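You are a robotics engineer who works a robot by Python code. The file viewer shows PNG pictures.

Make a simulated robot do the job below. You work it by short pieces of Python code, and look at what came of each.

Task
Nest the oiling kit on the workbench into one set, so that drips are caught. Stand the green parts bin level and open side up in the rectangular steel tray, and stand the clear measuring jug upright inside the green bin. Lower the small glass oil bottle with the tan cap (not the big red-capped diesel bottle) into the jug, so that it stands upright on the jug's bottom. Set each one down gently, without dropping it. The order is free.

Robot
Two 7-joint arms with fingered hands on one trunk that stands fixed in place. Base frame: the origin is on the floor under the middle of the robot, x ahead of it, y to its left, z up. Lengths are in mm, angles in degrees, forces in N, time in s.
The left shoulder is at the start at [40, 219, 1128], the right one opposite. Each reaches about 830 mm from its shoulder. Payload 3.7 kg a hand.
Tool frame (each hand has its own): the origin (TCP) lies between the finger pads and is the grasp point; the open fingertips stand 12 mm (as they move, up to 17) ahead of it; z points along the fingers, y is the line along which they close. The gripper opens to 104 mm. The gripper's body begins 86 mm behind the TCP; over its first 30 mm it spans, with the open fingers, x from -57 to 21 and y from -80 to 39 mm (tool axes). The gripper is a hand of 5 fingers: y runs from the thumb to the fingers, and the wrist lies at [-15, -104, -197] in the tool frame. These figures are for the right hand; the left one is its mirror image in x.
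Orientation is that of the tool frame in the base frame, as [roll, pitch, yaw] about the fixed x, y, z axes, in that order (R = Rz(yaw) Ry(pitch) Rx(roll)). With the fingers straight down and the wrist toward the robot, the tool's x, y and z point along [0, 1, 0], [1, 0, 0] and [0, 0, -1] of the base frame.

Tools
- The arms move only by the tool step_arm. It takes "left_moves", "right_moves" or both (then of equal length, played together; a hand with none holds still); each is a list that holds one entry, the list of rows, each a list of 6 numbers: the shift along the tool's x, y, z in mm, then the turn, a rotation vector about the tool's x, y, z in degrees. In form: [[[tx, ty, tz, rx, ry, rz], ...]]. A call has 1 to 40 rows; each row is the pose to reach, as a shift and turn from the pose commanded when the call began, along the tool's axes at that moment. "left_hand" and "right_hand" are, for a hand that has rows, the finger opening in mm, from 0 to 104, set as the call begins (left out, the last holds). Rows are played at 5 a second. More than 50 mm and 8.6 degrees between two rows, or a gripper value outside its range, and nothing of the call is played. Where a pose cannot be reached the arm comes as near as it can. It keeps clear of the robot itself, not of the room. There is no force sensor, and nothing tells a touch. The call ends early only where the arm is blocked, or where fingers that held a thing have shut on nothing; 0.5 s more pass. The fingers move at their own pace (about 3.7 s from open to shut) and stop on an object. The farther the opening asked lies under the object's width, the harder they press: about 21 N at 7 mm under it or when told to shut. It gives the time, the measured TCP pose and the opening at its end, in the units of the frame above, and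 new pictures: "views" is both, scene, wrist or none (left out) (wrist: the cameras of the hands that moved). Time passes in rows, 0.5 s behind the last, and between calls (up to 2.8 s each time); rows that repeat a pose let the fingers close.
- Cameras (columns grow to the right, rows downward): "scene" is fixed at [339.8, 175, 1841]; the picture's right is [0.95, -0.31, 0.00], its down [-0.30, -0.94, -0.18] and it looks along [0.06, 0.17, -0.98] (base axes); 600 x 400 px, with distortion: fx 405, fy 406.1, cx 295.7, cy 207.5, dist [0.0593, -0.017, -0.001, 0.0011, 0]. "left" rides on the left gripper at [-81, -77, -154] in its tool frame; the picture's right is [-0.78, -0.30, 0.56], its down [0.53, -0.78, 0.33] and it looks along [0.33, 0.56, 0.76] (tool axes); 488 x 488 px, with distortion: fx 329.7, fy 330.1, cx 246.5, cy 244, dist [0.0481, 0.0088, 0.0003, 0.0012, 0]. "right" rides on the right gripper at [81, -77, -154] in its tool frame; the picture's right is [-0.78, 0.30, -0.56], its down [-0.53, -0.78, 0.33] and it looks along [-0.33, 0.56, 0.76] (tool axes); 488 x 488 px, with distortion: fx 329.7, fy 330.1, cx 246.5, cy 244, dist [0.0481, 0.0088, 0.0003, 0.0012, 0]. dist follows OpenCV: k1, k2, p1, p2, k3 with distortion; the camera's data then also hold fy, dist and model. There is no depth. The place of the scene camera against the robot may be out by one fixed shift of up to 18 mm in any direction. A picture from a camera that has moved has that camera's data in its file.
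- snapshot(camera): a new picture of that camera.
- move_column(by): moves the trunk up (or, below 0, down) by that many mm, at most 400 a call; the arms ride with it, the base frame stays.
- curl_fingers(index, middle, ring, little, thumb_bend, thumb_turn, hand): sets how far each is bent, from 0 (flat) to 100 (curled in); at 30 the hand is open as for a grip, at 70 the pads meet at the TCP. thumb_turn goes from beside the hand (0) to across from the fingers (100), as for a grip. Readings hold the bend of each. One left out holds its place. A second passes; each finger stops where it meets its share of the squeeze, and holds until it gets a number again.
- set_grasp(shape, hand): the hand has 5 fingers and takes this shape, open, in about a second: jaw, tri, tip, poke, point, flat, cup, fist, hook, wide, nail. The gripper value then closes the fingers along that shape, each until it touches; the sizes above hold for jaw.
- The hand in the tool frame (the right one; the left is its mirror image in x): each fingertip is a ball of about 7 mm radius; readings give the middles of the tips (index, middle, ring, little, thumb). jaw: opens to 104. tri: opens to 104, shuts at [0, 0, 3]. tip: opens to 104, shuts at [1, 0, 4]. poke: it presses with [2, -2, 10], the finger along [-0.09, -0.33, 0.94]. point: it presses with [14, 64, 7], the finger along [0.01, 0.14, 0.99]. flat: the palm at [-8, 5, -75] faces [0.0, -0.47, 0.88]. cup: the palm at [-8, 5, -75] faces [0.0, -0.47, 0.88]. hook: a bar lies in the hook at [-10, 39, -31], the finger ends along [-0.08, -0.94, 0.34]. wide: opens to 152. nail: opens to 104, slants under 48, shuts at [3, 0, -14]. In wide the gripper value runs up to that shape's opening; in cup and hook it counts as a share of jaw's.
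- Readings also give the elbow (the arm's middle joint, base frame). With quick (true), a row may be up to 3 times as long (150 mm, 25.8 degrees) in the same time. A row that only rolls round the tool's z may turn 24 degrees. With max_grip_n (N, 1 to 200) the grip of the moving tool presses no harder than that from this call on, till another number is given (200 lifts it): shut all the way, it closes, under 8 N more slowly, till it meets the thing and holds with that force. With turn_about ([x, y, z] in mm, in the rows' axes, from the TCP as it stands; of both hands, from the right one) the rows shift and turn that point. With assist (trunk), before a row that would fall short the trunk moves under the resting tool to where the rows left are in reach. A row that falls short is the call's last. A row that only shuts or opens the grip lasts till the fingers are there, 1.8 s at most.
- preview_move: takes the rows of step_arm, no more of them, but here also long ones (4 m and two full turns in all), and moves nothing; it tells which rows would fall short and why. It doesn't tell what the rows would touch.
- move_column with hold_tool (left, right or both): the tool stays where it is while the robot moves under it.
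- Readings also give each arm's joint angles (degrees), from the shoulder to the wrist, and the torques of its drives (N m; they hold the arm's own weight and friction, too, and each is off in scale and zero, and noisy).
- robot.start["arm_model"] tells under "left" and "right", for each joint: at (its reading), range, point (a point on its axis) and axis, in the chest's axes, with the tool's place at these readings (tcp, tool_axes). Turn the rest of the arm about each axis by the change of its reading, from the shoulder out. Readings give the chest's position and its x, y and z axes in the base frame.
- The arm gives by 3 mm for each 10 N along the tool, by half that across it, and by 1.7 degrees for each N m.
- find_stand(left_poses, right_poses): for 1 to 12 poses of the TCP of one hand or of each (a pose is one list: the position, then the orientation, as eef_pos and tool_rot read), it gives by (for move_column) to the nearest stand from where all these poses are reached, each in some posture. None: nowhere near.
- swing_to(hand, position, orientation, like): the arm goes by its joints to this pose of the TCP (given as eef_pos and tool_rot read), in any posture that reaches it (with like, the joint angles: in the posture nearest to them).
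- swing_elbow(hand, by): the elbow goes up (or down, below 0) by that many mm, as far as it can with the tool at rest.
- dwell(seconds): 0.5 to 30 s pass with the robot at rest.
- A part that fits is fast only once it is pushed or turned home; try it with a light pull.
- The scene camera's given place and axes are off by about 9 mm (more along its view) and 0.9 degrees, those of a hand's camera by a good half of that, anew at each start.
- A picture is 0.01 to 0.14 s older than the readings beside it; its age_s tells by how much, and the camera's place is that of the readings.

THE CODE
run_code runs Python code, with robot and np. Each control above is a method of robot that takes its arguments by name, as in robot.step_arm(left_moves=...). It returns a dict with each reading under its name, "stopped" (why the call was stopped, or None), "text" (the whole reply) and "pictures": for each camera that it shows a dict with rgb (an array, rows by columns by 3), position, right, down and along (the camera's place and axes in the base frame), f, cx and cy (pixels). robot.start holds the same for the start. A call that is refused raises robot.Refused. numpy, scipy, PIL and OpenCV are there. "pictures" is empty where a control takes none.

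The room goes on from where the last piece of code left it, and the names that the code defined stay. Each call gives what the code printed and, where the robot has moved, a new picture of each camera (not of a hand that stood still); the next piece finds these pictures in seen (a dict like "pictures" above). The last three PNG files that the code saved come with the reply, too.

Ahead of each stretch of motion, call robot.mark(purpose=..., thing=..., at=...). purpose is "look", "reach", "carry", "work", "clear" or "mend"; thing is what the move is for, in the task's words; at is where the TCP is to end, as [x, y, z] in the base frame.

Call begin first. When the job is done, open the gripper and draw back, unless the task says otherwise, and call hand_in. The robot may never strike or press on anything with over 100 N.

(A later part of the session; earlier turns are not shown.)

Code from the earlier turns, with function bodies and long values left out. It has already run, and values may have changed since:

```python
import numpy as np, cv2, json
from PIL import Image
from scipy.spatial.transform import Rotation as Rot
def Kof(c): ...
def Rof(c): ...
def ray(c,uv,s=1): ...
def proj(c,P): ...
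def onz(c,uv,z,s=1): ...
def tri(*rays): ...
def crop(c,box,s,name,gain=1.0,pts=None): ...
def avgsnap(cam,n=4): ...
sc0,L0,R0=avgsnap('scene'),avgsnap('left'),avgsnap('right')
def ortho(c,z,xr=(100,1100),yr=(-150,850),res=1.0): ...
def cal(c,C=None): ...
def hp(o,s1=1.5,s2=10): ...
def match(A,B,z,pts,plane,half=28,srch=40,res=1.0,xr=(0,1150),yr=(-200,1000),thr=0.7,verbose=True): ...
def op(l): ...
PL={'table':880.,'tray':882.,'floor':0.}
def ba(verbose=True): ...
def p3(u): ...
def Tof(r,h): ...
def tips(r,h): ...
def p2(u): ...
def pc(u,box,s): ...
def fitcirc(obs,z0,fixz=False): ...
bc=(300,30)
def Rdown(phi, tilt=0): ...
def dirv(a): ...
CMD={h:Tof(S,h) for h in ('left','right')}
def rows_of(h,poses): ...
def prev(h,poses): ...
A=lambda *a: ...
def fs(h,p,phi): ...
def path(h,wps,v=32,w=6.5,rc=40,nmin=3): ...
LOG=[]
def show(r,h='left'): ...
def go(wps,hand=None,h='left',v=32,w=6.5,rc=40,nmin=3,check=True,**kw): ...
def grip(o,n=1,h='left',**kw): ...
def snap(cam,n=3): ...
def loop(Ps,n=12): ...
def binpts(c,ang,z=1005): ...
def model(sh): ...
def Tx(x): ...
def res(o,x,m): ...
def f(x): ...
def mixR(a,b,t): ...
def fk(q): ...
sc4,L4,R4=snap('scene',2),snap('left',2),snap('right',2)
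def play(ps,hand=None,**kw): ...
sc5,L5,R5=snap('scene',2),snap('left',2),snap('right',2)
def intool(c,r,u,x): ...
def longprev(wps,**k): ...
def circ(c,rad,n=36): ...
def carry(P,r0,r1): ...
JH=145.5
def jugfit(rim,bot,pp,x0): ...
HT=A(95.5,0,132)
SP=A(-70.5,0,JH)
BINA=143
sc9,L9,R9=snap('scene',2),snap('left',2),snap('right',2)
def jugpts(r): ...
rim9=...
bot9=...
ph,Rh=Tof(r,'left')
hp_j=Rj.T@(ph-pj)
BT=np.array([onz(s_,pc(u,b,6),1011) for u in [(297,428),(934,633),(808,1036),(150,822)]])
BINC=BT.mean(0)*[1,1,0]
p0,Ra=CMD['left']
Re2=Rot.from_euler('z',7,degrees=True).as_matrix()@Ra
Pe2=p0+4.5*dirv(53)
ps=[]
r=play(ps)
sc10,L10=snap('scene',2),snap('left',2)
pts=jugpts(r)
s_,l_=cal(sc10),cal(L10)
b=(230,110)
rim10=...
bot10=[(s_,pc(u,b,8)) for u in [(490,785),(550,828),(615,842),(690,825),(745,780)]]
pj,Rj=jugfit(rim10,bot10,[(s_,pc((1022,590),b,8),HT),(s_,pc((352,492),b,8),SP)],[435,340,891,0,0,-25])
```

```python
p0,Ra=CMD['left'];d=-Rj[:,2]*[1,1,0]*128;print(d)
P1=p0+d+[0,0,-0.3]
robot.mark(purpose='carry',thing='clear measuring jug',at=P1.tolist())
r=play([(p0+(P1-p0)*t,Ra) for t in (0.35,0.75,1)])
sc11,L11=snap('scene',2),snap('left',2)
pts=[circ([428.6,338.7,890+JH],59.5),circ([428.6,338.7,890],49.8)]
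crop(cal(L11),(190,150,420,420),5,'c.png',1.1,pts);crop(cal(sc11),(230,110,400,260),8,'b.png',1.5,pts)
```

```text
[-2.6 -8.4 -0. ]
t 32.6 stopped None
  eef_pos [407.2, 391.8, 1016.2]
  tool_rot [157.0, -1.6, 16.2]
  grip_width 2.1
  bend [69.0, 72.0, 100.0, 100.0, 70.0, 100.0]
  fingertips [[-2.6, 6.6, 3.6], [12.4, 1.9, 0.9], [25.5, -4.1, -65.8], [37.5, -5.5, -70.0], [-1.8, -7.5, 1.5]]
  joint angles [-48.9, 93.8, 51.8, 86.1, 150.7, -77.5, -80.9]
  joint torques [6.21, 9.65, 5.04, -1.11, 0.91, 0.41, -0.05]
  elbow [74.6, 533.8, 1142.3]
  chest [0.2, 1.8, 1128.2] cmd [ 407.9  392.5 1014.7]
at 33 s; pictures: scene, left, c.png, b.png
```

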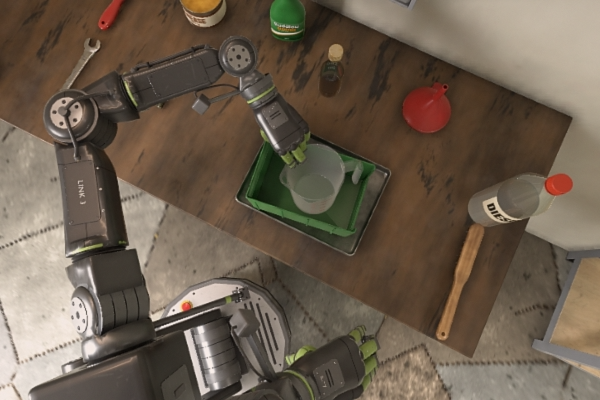

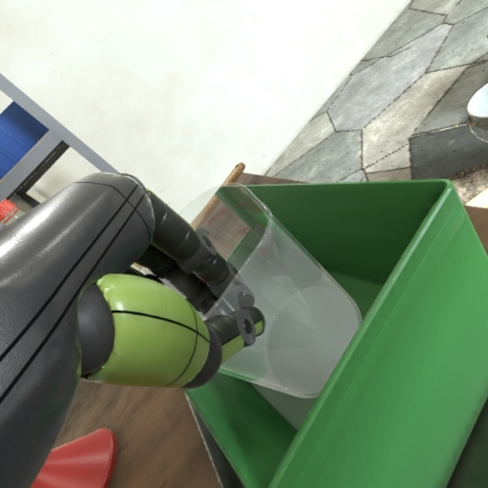

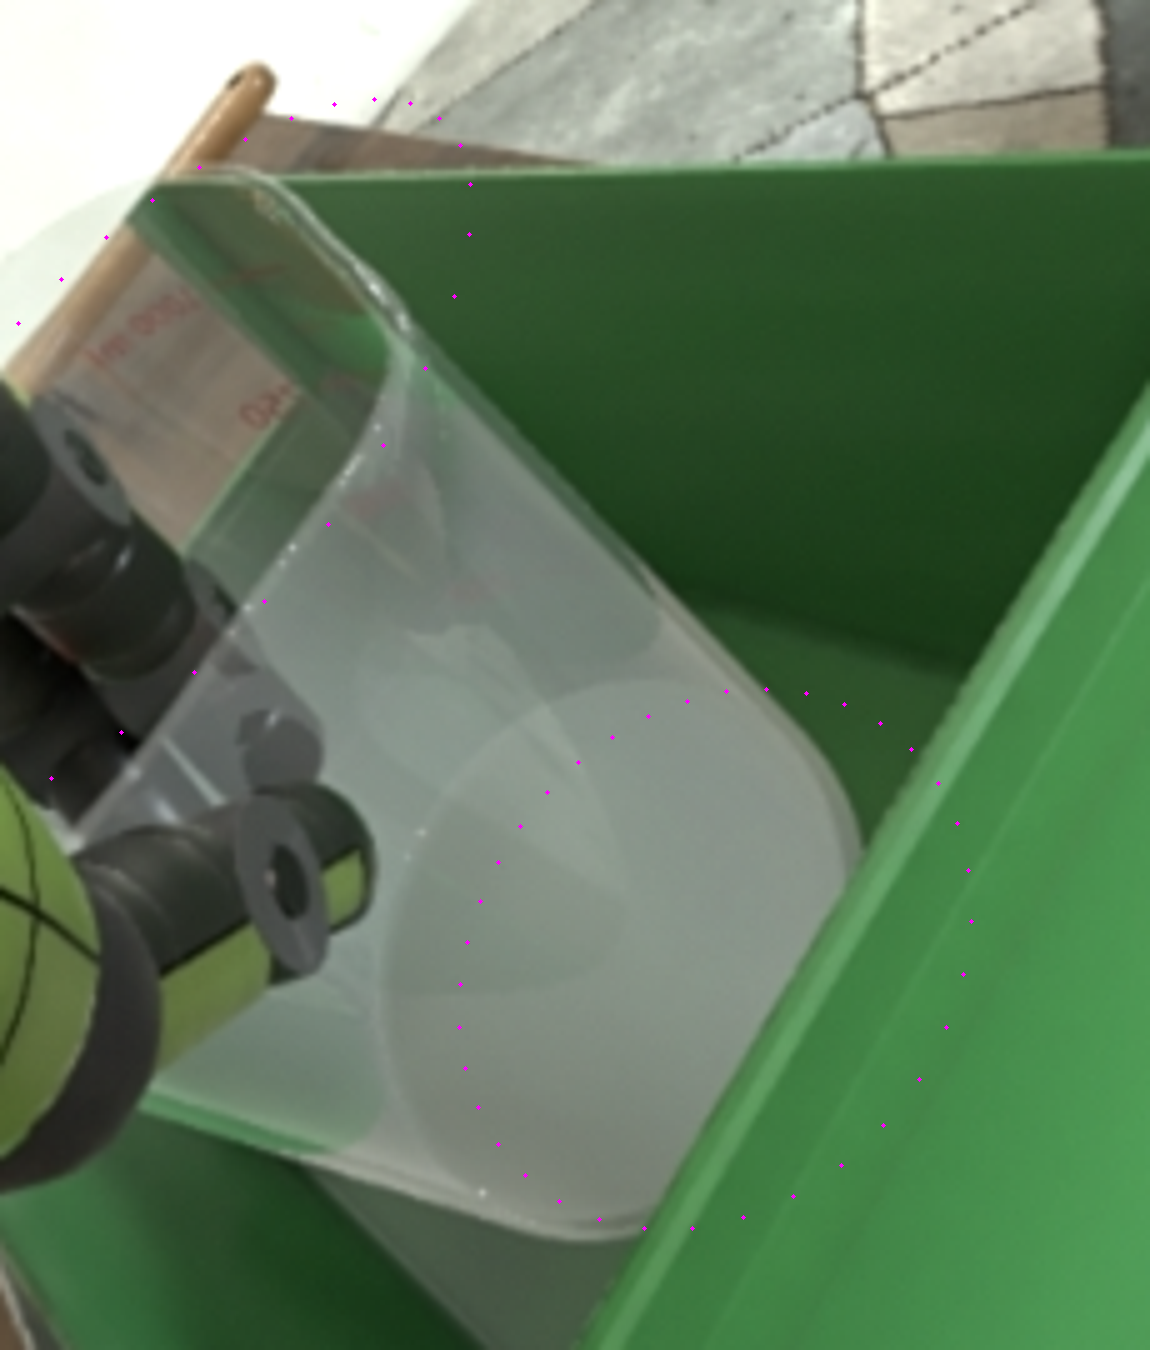

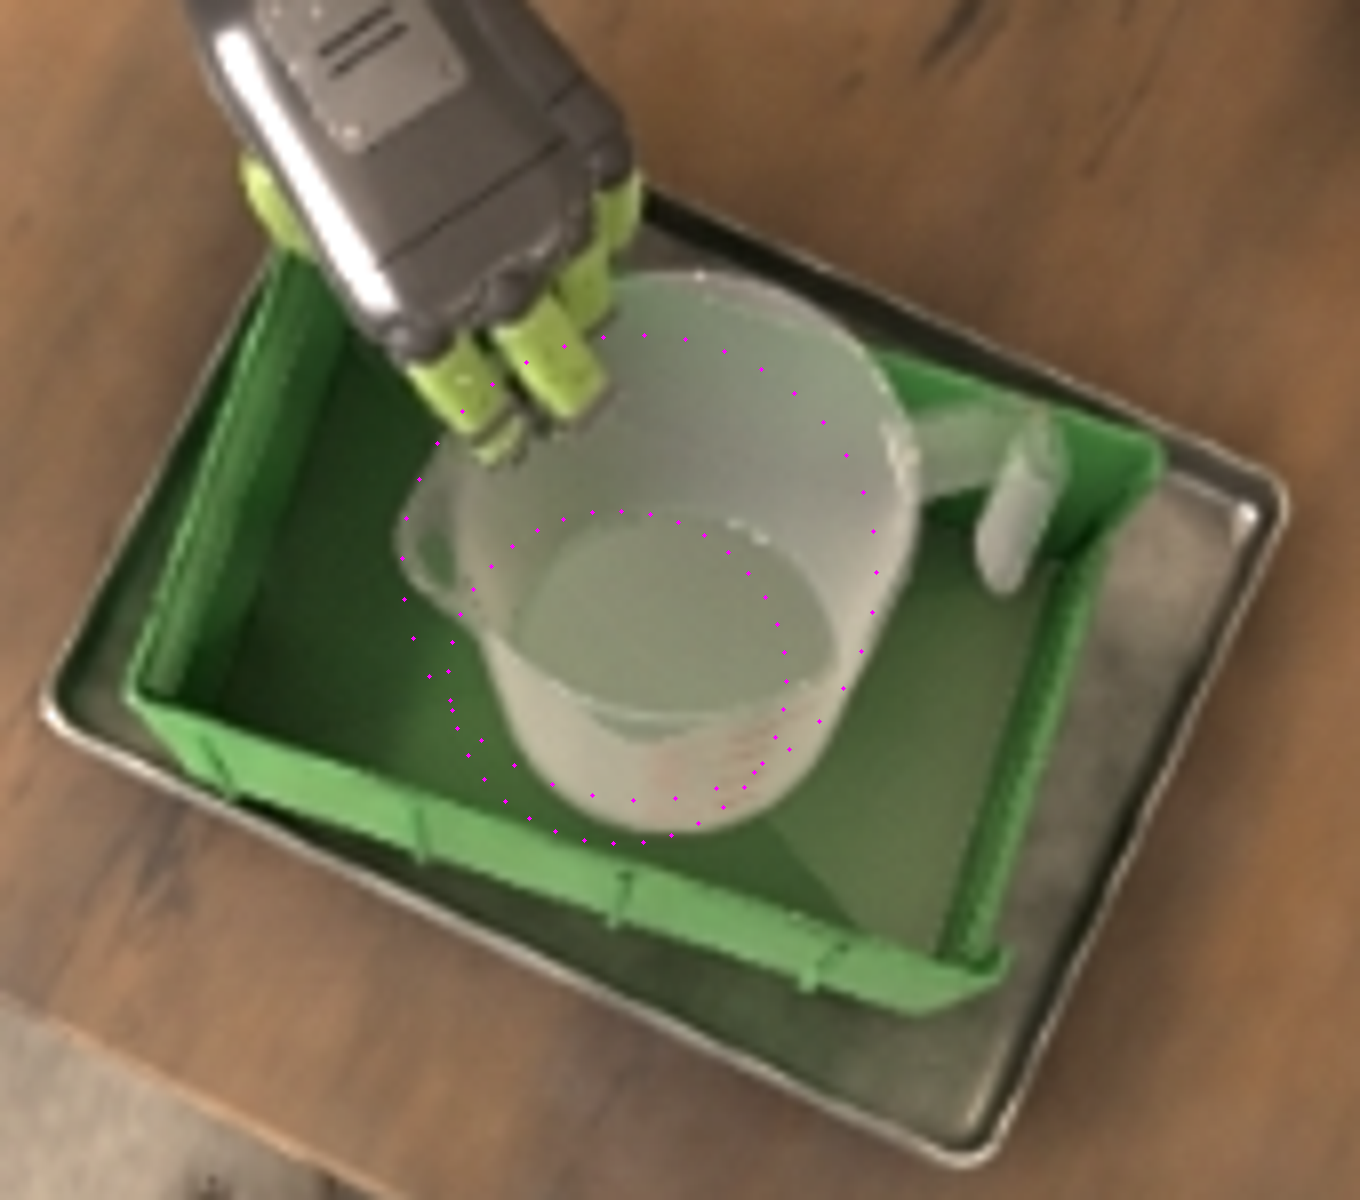

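```python
robot.mark(purpose='clear',thing='clear measuring jug',at=[408,392,1075])
r=grip(32,1)
sc11,L11=snap('scene',2),snap('left',2)
pts=[circ([446,336,890+JH],59.5),circ([446,336,890],49.8)]
crop(cal(L11),(0,0,488,488),3,'c.png',1.1,pts);crop(cal(sc11),(230,110,400,260),8,'b.png',1.5,pts)
```

```text
t 34.1 stopped None
  eef_pos [406.4, 392.4, 1015.6]
  tool_rot [156.8, -1.5, 16.3]
  grip_width 33.8
  bend [58.0, 58.0, 97.0, 97.0, 57.0, 100.0]
  fingertips [[-8.4, 23.0, 3.6], [9.5, 23.3, 3.7], [24.3, -5.6, -57.7], [37.7, -7.5, -63.0], [-0.2, -23.4, 2.5]]
  joint angles [-49.1, 93.8, 51.7, 86.1, 150.8, -77.3, -81.1]
  joint torques [7.8, 9.52, 6.08, -1.22, 1.13, 0.16, 0.1]
  elbow [74.6, 533.8, 1142.3]
  chest [1.7, 3.3, 1128.5] cmd [ 407.9  392.5 1014.7]
at 34 s; pictures: scene, left, c.png, b.png
```

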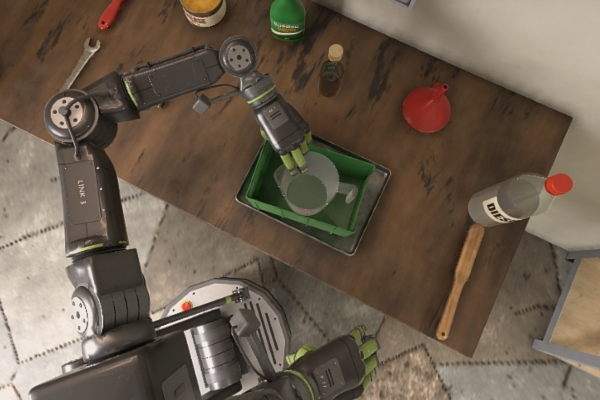

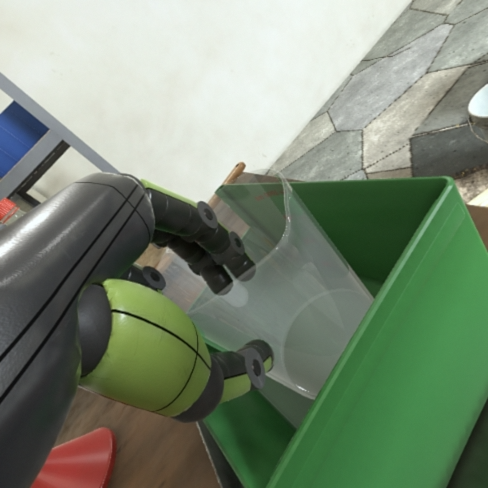

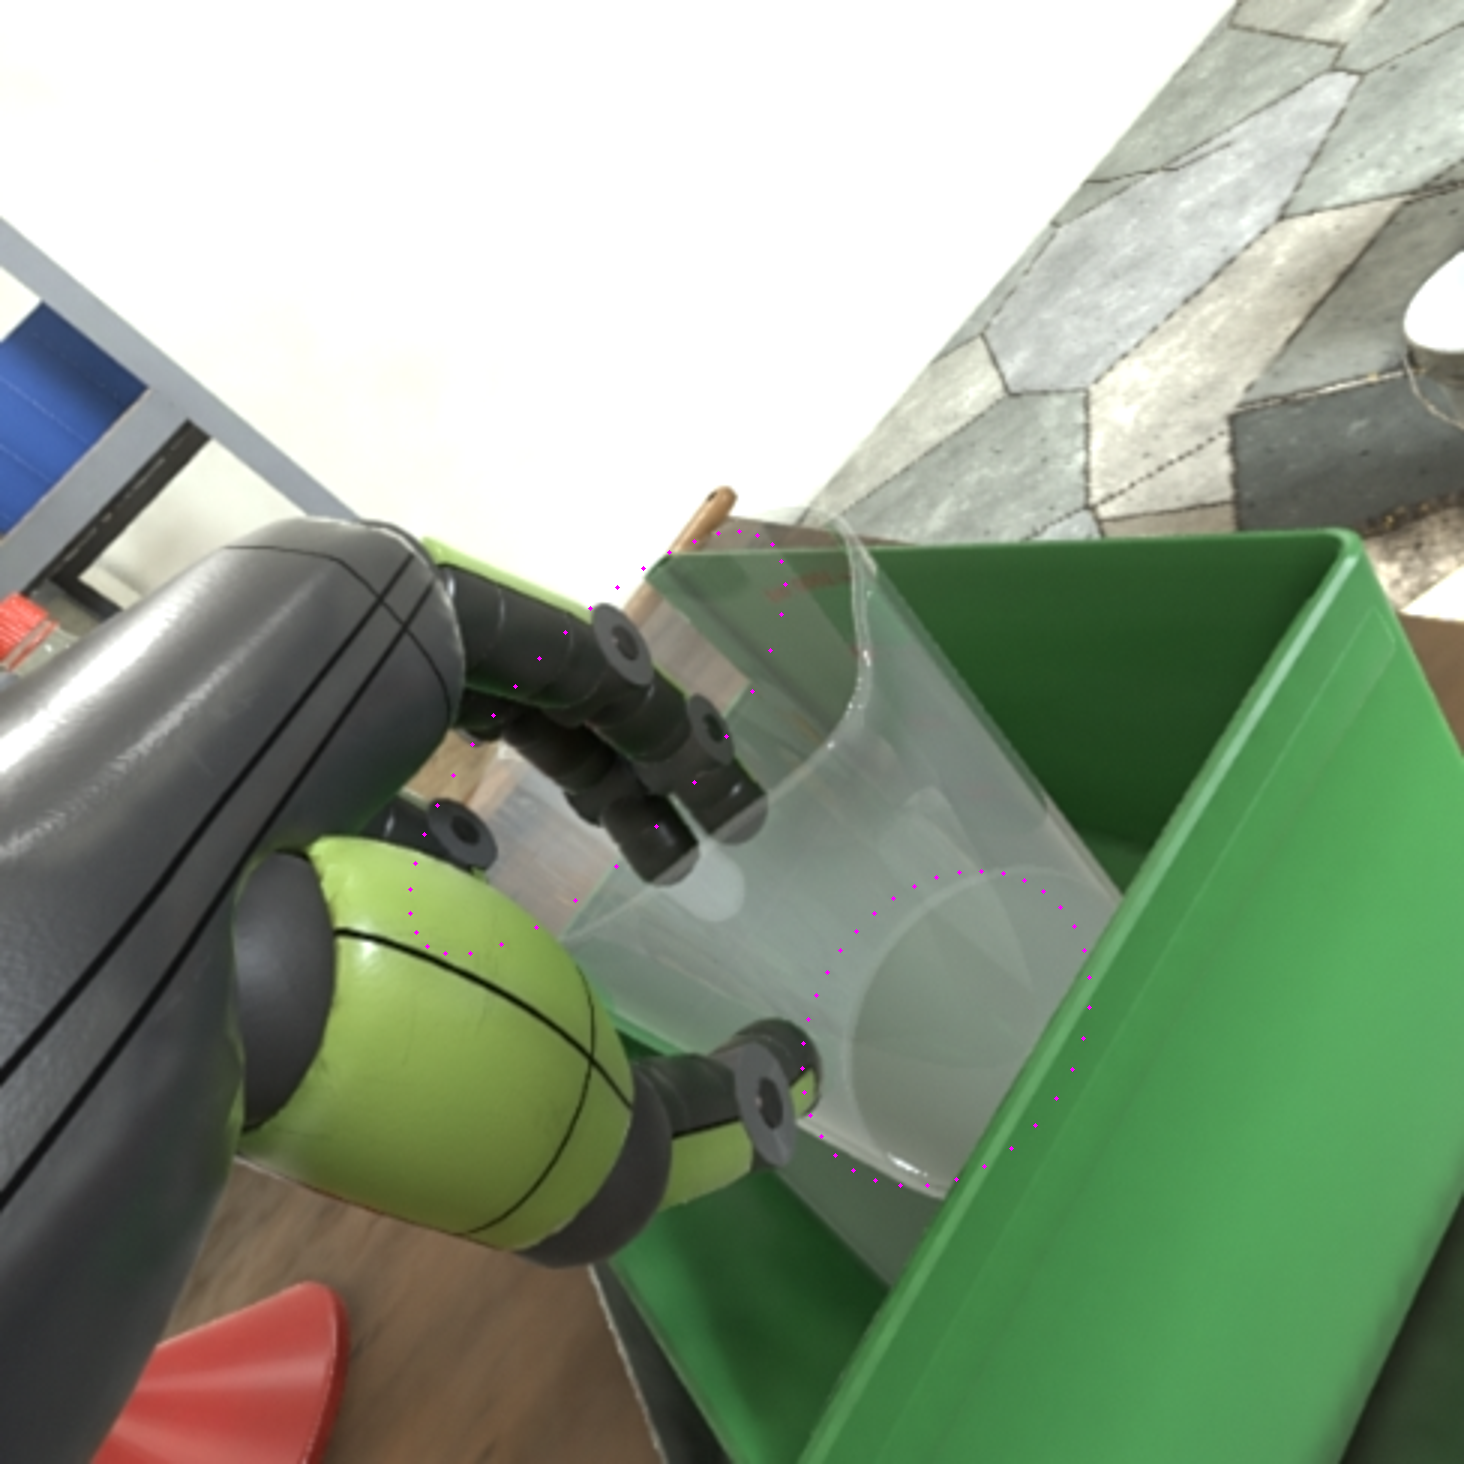

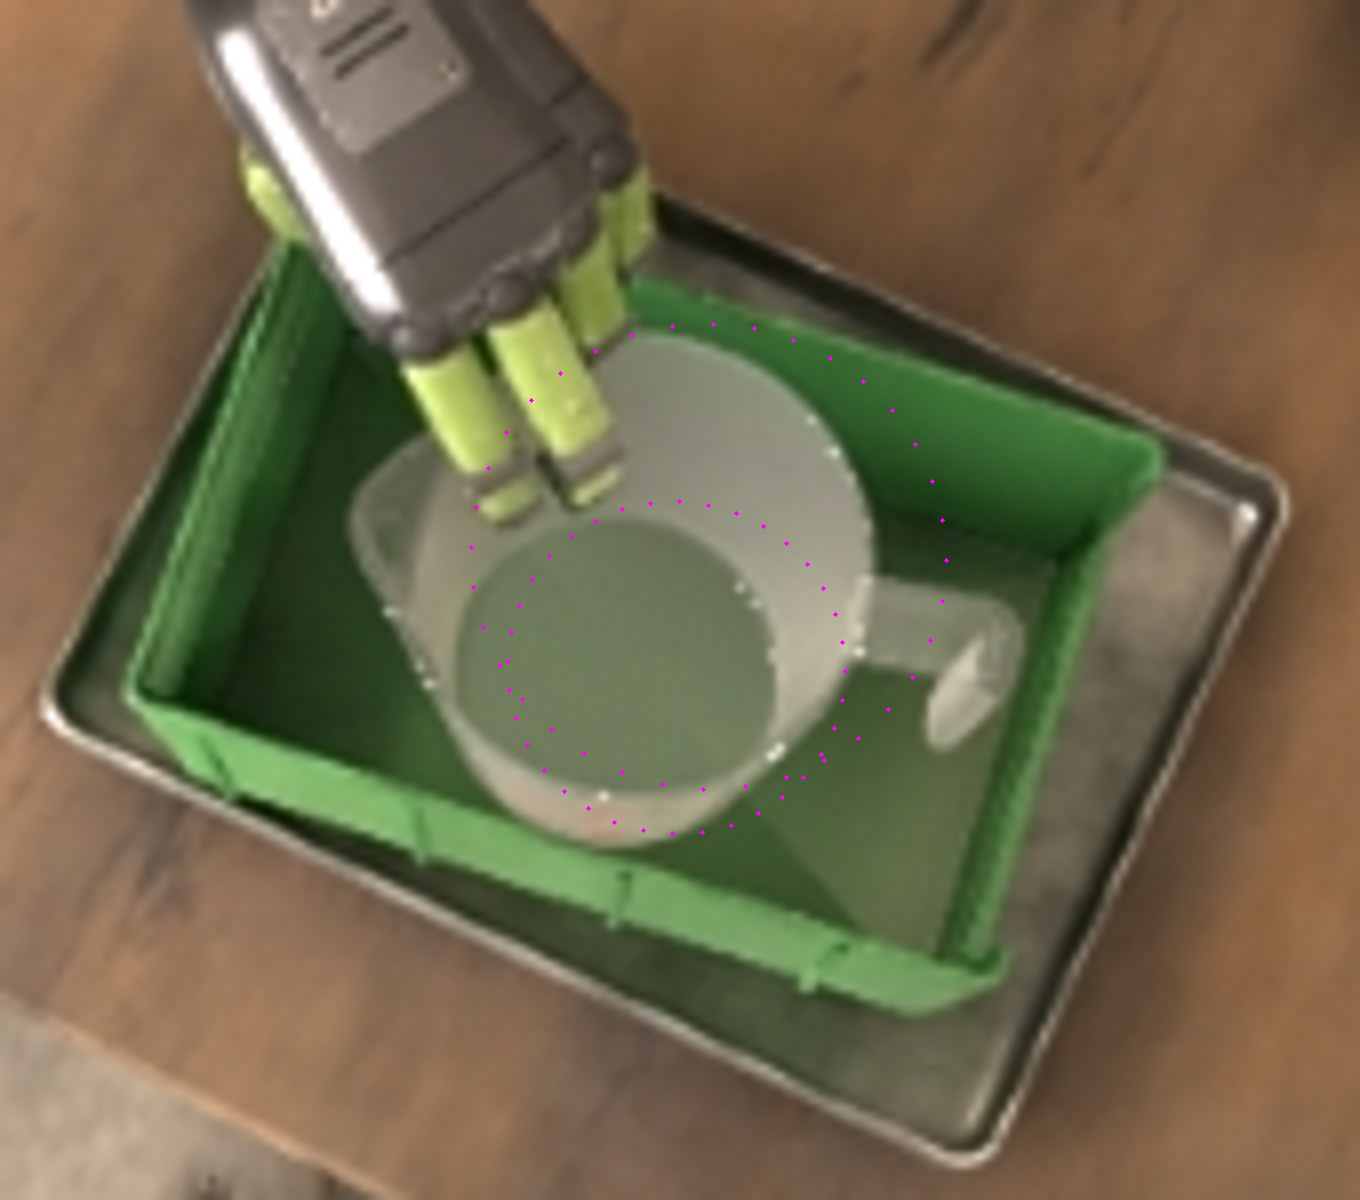

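```python
print('cabinet corner',tri(ray(cal(L0),(243,262),3),ray(cal(L4),(288,66),3)), tri(ray(cal(L0),(215,278),3),ray(cal(L4),(220,68),3)))
print('cab scene',tri(ray(cal(L0),(243,262),3),ray(cal(sc0),(1232,27),3)))
print('spray base',onz(cal(sc0),(865,122),882,3),'spray head',[onz(cal(L5),(90,540),z,3) for z in (1090,1095,1100)],cal(L5)['position'],ray(cal(L5),(90,540),3)[1]*1000)
print('ring hinge',[intool(L11,LOG[-1],(463,826),x) for x in (15,17,19)])
l_=cal(L5);BO=A(565.5,576.5,0)
def onaxis(c,u,C):
    o,d=ray(c,u);t=((C-o)[:2]@d[:2])/(d[:2]@d[:2]);p=o+t*d;return round(float(np.linalg.norm((p-C)[:2])),1),round(float(p[2]),1)
for n,u in dict(captopR=(315,203),captopL=(142,420),capbot=(450,305),ring=(495,340),neck0=(497,368),neck1=(660,490),shoulder=(1000,580)).items():print(n,onaxis(l_,pc(u,(80,130),12),BO))
print(fitcirc([(cal(L0),p3(u)) for u in [(720,868),(755,862),(776,835),(776,800),(760,780)]]+[(cal(sc0),pc(u,bc,14)) for u in [(258,800),(285,885),(390,940),(490,920),(560,830)]],PL['table']+2,True))
for phi in (-20,0):
    RB=Rdown(phi);print(phi,longprev([(A(408,395,1085),CMD['left'][1]),(BO+[0,0,1090],RB),(BO+[0,0,1027],RB),(BO+[0,0,1205],RB),(A(428,338,1205),RB),(A(428,338,1035),RB)],rc=5))
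```

```text
cabinet corner (array([ 694.4,  539.6, 1193.5]), [1.5, 1.5]) (array([ 669. ,  538.1, 1206.1]), [0.2, 0.2])
cab scene (array([ 660.7,  524.9, 1206. ]), [1.3, 1.3])
spray base [509.4 724.8 882. ] spray head [array([ 281. , -124.1, 1090. ]), array([ 578.1,  848.9, 1095. ]), array([ 875.2, 1821.8, 1100. ])] [ 366.9  157.4 1091.4] [292.1 956.4   4.9]
ring hinge [array([ 15. ,  18. , -44.8]), array([ 17. ,  19.9, -42.6]), array([ 19. ,  21.7, -40.5])]
captopR (14.5, 1052.3)
captopL (14.1, 1053.3)
capbot (14.1, 1036.7)
ring (13.9, 1031.3)
neck0 (11.7, 1029.5)
neck1 (11.3, 1009.4)
shoulder (25.7, 974.7)
(array([567.3, 576.8,  26.5, 884. ]), np.float64(1.2576126793770648))
-20 (35, 'left hand would fall short: row 17, 18, 19, 20, 21 (row 17: joint 1 at its end (1 is at the shoulder); short by 27.0 mm and 0.0 degrees; another posture of the arm reaches the last pose; with assist the robot looks for a place from which the rows are in reach)')
0 (38, 'left hand would fall short: row 23 (row 23: the arm is stretched; short by 25.0 mm and 0.0 degrees; another posture of the arm reaches the last pose; with assist the robot looks for a place from which the rows are in reach)')
at 34 s; pictures: scene
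```

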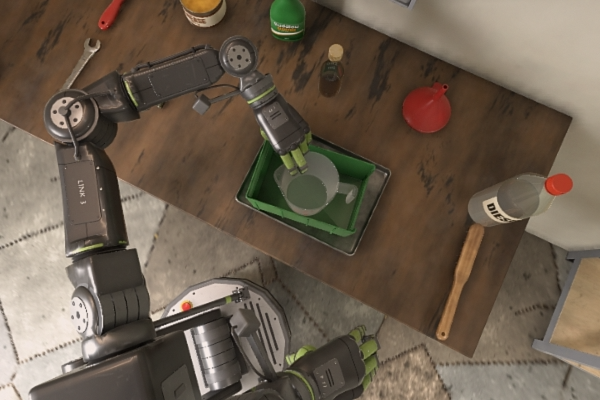

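```python
print('cab edge',[onz(cal(L0),u,1204,3)@dirv(45) for u in [(243,262),(130,485),(45,650)]])
BO=A(566.5,576.5,0);RB=Rdown(42);p0,Ra=CMD['left']
wps=[(A(410,396,1068),mixR(Ra,RB,0.02)),(A(505,505,1088),mixR(Ra,RB,0.8)),(BO+[0,0,1080],RB)]
print(longprev(wps+[(BO+[0,0,1026],RB),(A(550,555,1065),RB),(A(512,495,1205),RB),(A(428,338,1205),Rdown(20)),(A(428,338,1035),Rdown(20))],rc=5))
robot.mark(purpose='reach',thing='small glass oil bottle',at=(BO+[0,0,1026]).tolist())
r=go(wps,hand=50,v=28,w=7.5,rc=25)
sc12,L12=snap('scene',2),snap('left',2)
pts=[circ(BO+[0,0,1052.5],14.5,18),circ(BO+[0,0,883],26.5,18),tips(r,'left')]
crop(cal(L12),(120,160,400,440),5,'c.png',1.3,pts);crop(cal(sc12),(220,20,420,260),5,'b.png',1.5,pts)
```

```text
cab edge [np.float64(842.8604615572159), np.float64(847.9940568202679), np.float64(850.296940213783)]
(40, 'every row is in reach')
t 38.6 stopped None
  eef_pos [566.4, 574.0, 1079.3]
  tool_rot [-179.9, 0.0, 132.1]
  grip_width 49.3
  bend [51.0, 51.0, 95.0, 96.0, 52.0, 100.0]
  fingertips [[-9.6, 32.0, 3.4], [9.1, 32.2, 4.4], [24.8, -7.1, -56.1], [36.8, -9.0, -61.9], [0.4, -32.5, 3.2]]
  joint angles [-49.9, 122.2, 51.5, 60.8, 84.8, -68.7, 42.4]
  joint torques [12.64, 9.48, 5.08, -2.43, -0.35, 0.49, 0.15]
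  elbow [185.4, 480.4, 1237.1]
  chest [2.1, 3.3, 1128.0] cmd [ 566.5  576.5 1080. ]
at 39 s; pictures: scene, left, c.png, b.png
```

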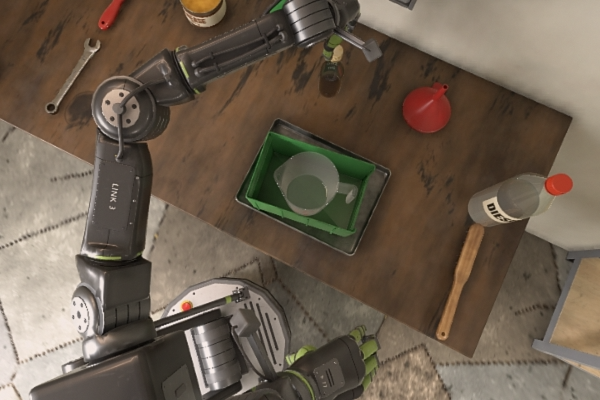

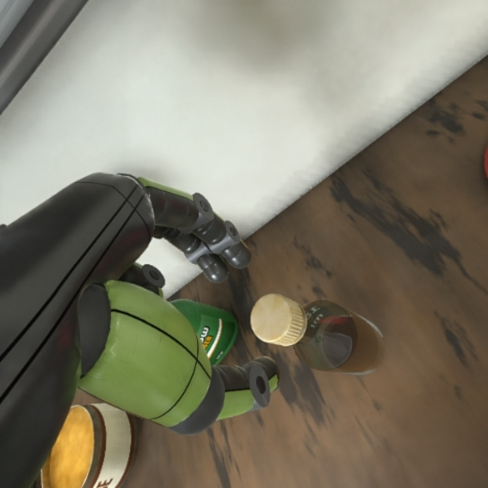

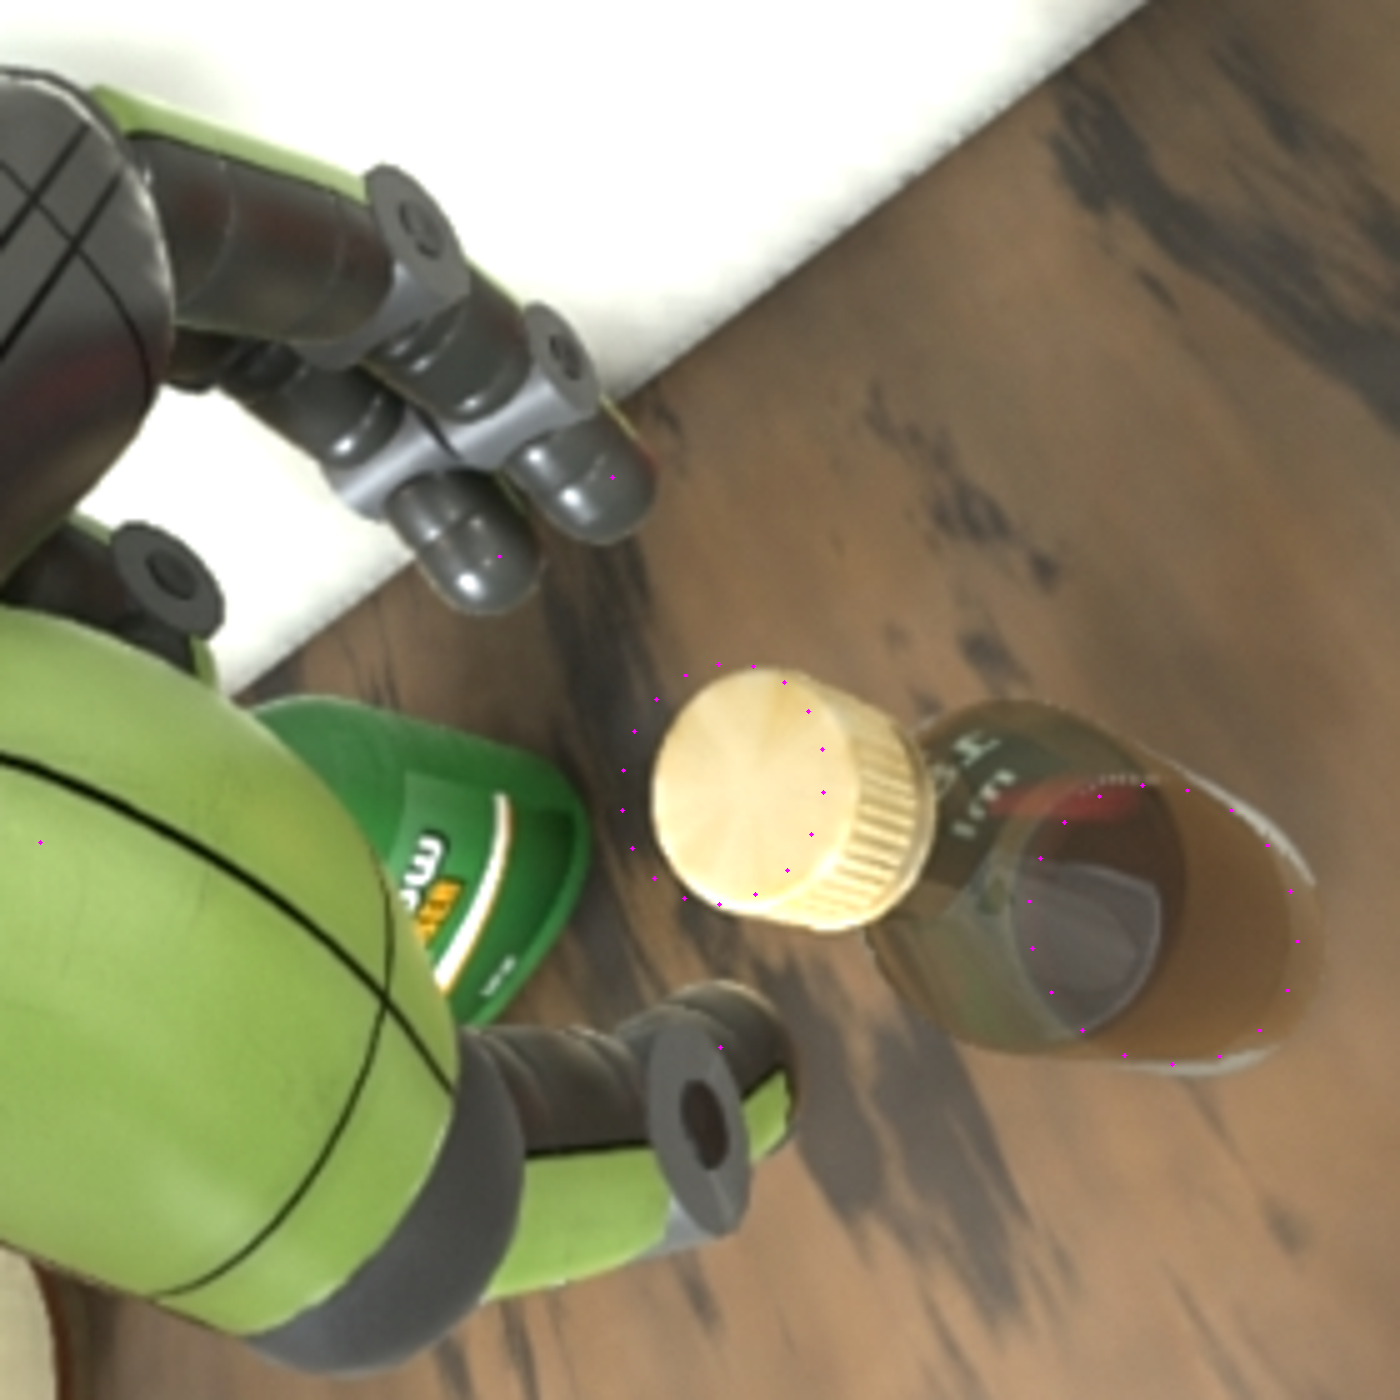

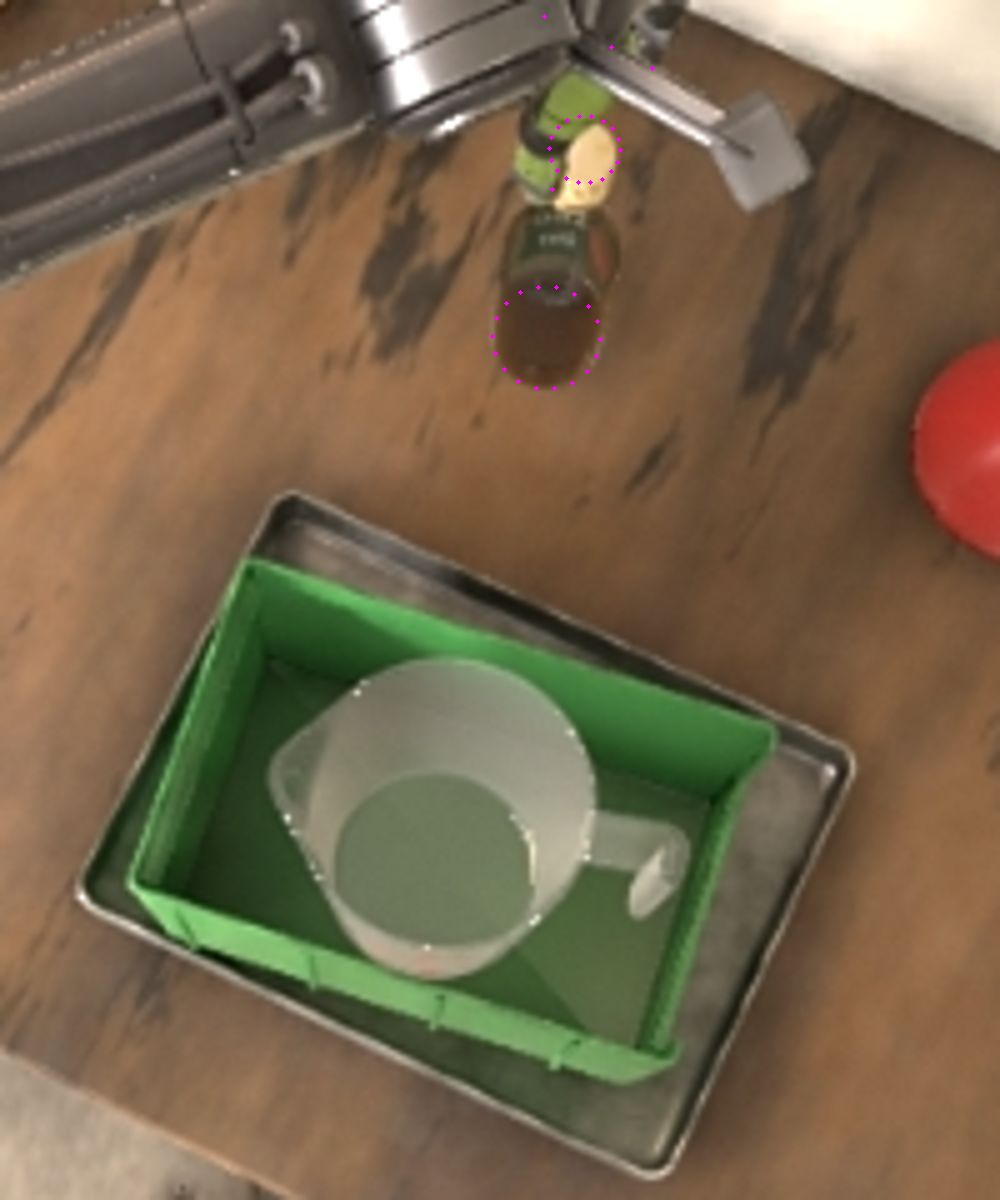

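```python
l_=cal(L12);b=(120,160);ph,Rh=Tof(r,'left')
capo=[(l_,pc(u,b,5)) for u in [(651,800),(662,742),(700,692),(760,667),(665,860),(700,898),(745,912),(858,785),(840,715),(835,862)]]
for z in (1048,1052.5,1056):
    c,e=fitcirc(capo,z,True);print(c,e,Rh.T@(A(c[0],c[1],z)-ph))
c,e=fitcirc([(l_,pc(u,b,5)) for u in [(1280,832),(1313,885),(1326,945),(1310,1010),(1265,1058),(1200,1077)]],884,True);print(c,e,Rh.T@(A(c[0],c[1],884)-ph))
m=match(L12,sc0,PL['table'],[(685,525),(600,500),(825,550),(520,600)],'table',half=22,srch=15)
s_=cal(sc12);b=(220,20)
print('jug rim',fitcirc([(s_,pc(u,b,5)) for u in [(365,684),(440,658),(510,674),(572,732),(595,800),(587,855),(535,920),(428,947),(360,922),(318,877)]],1035,True))
print('jug floor',fitcirc([(s_,pc(u,b,5)) for u in [(336,870),(360,805),(435,773),(490,790),(527,833),(535,880)]],892,True))
```

```text
[ 566.9  574.6   14.8 1048. ] 0.19042645398681834 [ 0.1  0.8 31.3]
[ 566.9  571.9   14.5 1052.5] 0.18566344041285454 [-1.9 -1.  26.8]
[ 567.   569.7   14.2 1056. ] 0.18195887428891488 [-3.5 -2.4 23.3]
[566.7 572.1  27.4 884. ] 0.17285757152152215 [ -1.6  -0.7 195.3]
left scene table 685 525 0.97  -1.9 4.0
left scene table 600 500 0.46  -6.1 0.9
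left scene table 825 550 0.99  -1.7 3.8
jug rim (array([ 427.6,  339.2,   59.3, 1035. ]), np.float64(0.7258992892947305))
jug floor (array([428.6, 339.1,  47. , 892. ]), np.float64(0.3859169731567391))
at 39 s; pictures: none, as the robot has not moved
```

```python
GB=CMD['left'][0]+RB@A(-2.2,-0.5,54)
robot.mark(purpose='reach',thing='small glass oil bottle',at=GB.tolist())
r=go([(GB,RB)],hand=42,v=20)
r=grip(12,1,max_grip_n=16)
rb=r
sc13,L13=snap('scene',2),snap('left',2)
BO=A(566.8,572,0)
pts=[circ(BO+[0,0,1052.5],14.5,18),circ(BO+[0,0,884],27.4,18),tips(r,'left')]
crop(cal(L13),(120,160,400,440),5,'c.png',1.3,pts)
```

```text
t 39.9 stopped None
  eef_pos [566.8, 573.2, 1028.3]
  tool_rot [180.0, 0.0, 132.1]
  grip_width 42.2
  bend [54.0, 54.0, 95.0, 96.0, 54.0, 100.0]
  fingertips [[-8.9, 27.6, 3.2], [9.0, 27.6, 4.6], [25.2, -7.3, -54.6], [36.5, -9.2, -62.2], [-0.6, -28.9, 2.4]]
  joint angles [-53.4, 119.8, 49.3, 65.4, 82.5, -63.1, 47.4]
  joint torques [12.26, 9.11, 4.87, -2.63, -0.36, 0.5, 0.09]
  elbow [185.6, 487.9, 1219.4]
  chest [2.0, 3.3, 1128.0] cmd [ 567.6  574.5 1026. ]
t 42.0 stopped None
  eef_pos [566.5, 574.8, 1027.2]
  tool_rot [-179.9, 0.0, 132.1]
  grip_width 19.4
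  bend [65.0, 64.0, 100.0, 100.0, 63.0, 100.0]
  fingertips [[-9.4, 14.5, 3.0], [8.3, 16.4, 2.8], [25.8, -5.7, -64.4], [36.9, -7.1, -70.0], [-0.4, -15.2, 1.9]]
  joint angles [-53.4, 119.8, 49.3, 65.3, 82.6, -63.1, 47.2]
  joint torques [14.12, 9.44, 5.4, -2.81, -0.54, 0.63, 0.12]
  elbow [185.6, 487.9, 1219.4]
  chest [2.3, 3.6, 1128.0] cmd [ 567.6  574.5 1026. ]
at 42 s; pictures: scene, left, c.png
```

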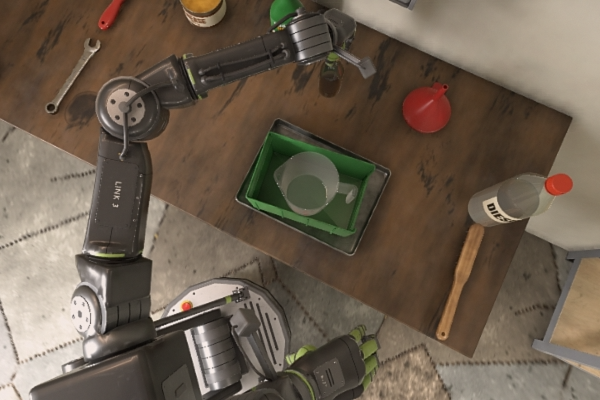

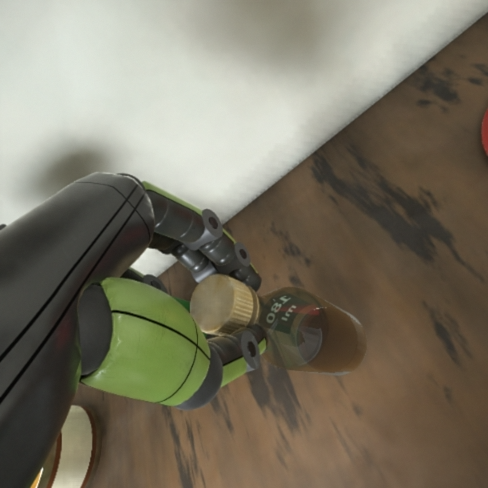

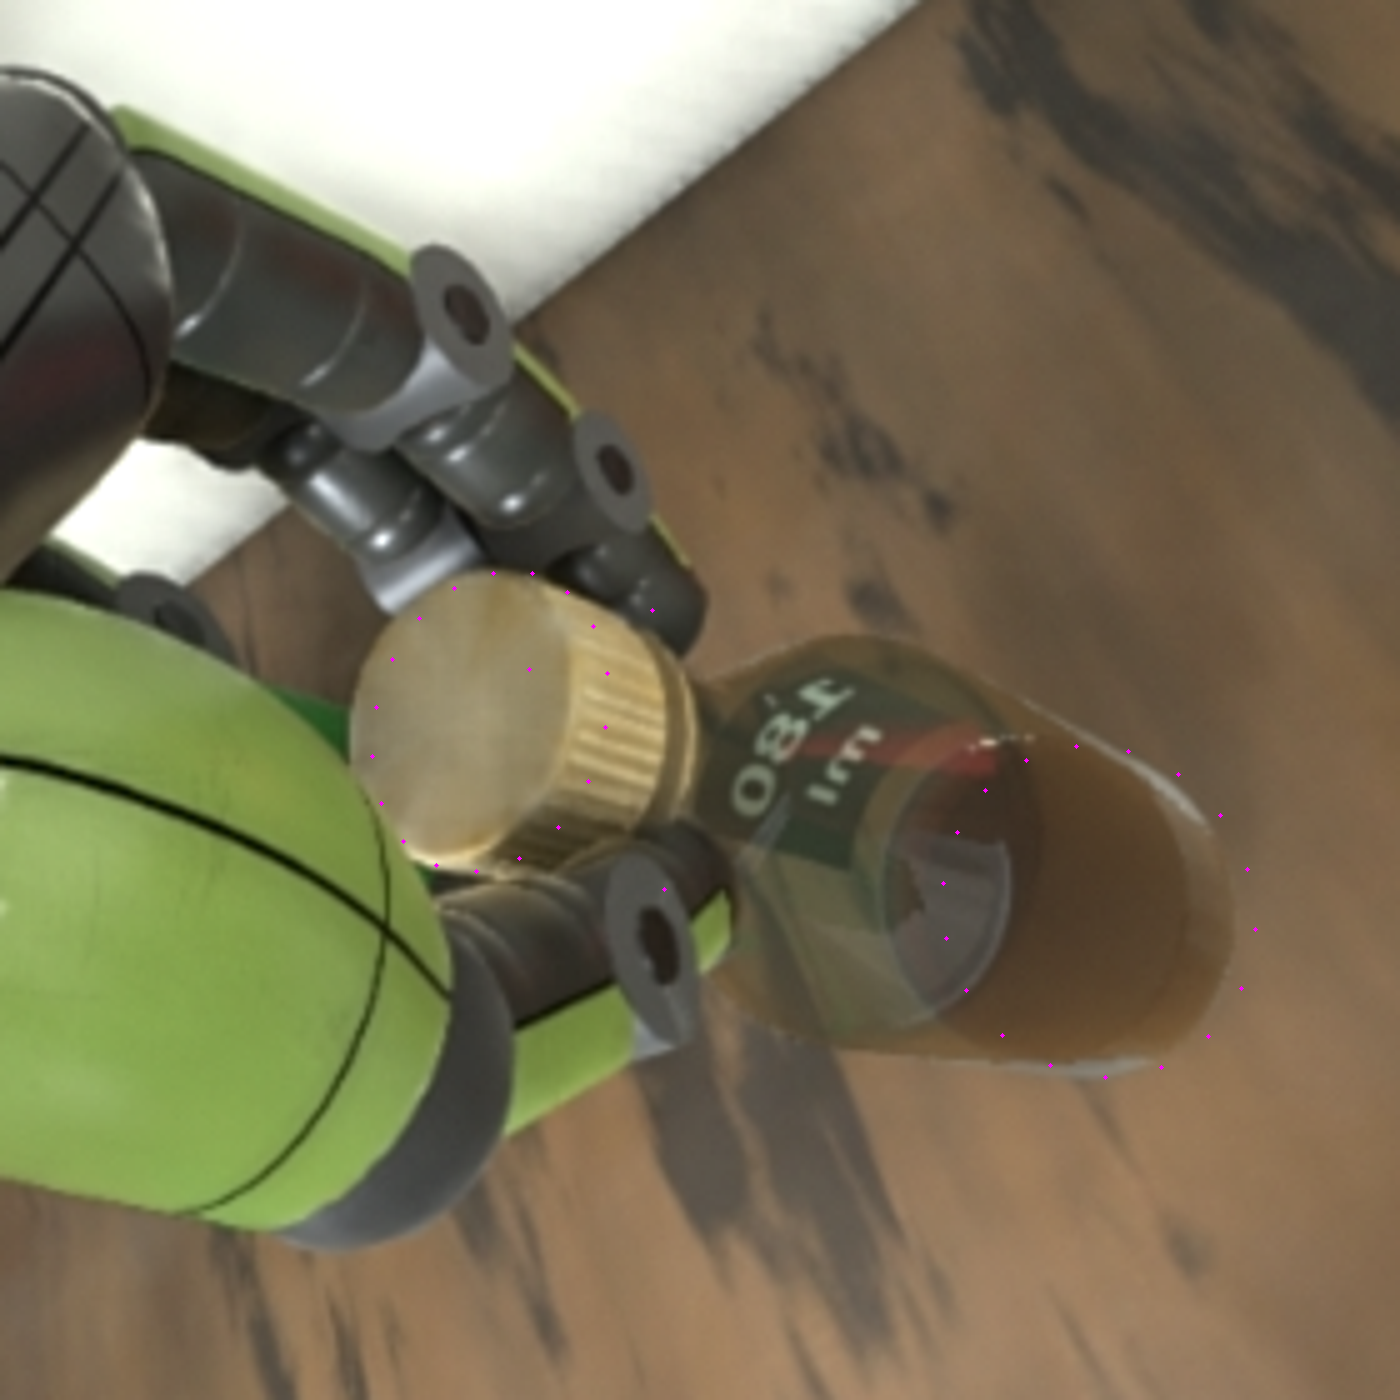

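```python
JP=A(428.5,339,0)
for phi in (42,30,20):
    RE=Rdown(phi);wps=[(GB+[-4,-5,28],RB),(A(515,500,1205),mixR(RB,RE,0.4)),(JP+[0,0,1202],RE)]
    n,t=longprev(wps+[(JP+[0,0,1035],RE)],rc=5);print(phi,t)
    if 'every' in t:break
robot.mark(purpose='carry',thing='small glass oil bottle',at=(JP+[0,0,1036]).tolist())
r=go(wps,v=26,rc=28)
sc14,L14=snap('scene',2),snap('left',2)
pts=[carry(circ(BO+[0,3,884],27.4,18),rb,r),circ([427.6,339.2,1035],59.5),circ([428,339,892],47)]
crop(cal(L14),(120,160,488,488),4,'c.png',1.3,pts);crop(cal(sc14),(220,60,420,260),5,'b.png',1.5,pts)
Image.fromarray(np.clip(0.65*(L13['rgb']+L14['rgb']),0,255).astype(np.uint8)[220:420,160:420]).resize((1040,800),Image.BICUBIC).save('a.png')
```

```text
42 every row is in reach
t 45.9 stopped None
  eef_pos [427.9, 337.7, 1202.9]
  tool_rot [180.0, 0.0, 132.1]
  grip_width 17.2
  bend [65.0, 64.0, 100.0, 100.0, 63.0, 100.0]
  fingertips [[-9.4, 13.8, 4.1], [8.3, 16.4, 2.8], [25.1, -3.9, -65.0], [37.2, -5.1, -69.7], [-0.4, -15.2, 1.9]]
  joint angles [-21.9, 127.6, 55.5, 103.7, 94.0, -99.3, 78.3]
  joint torques [9.0, 8.05, 4.71, -5.27, -0.79, 0.22, 0.08]
  elbow [127.0, 459.8, 1315.2]
  chest [3.1, 2.1, 1128.3] cmd [ 428.5  339.  1202. ]
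at 47 s; pictures: scene, left, c.png, b.png, a.png
```

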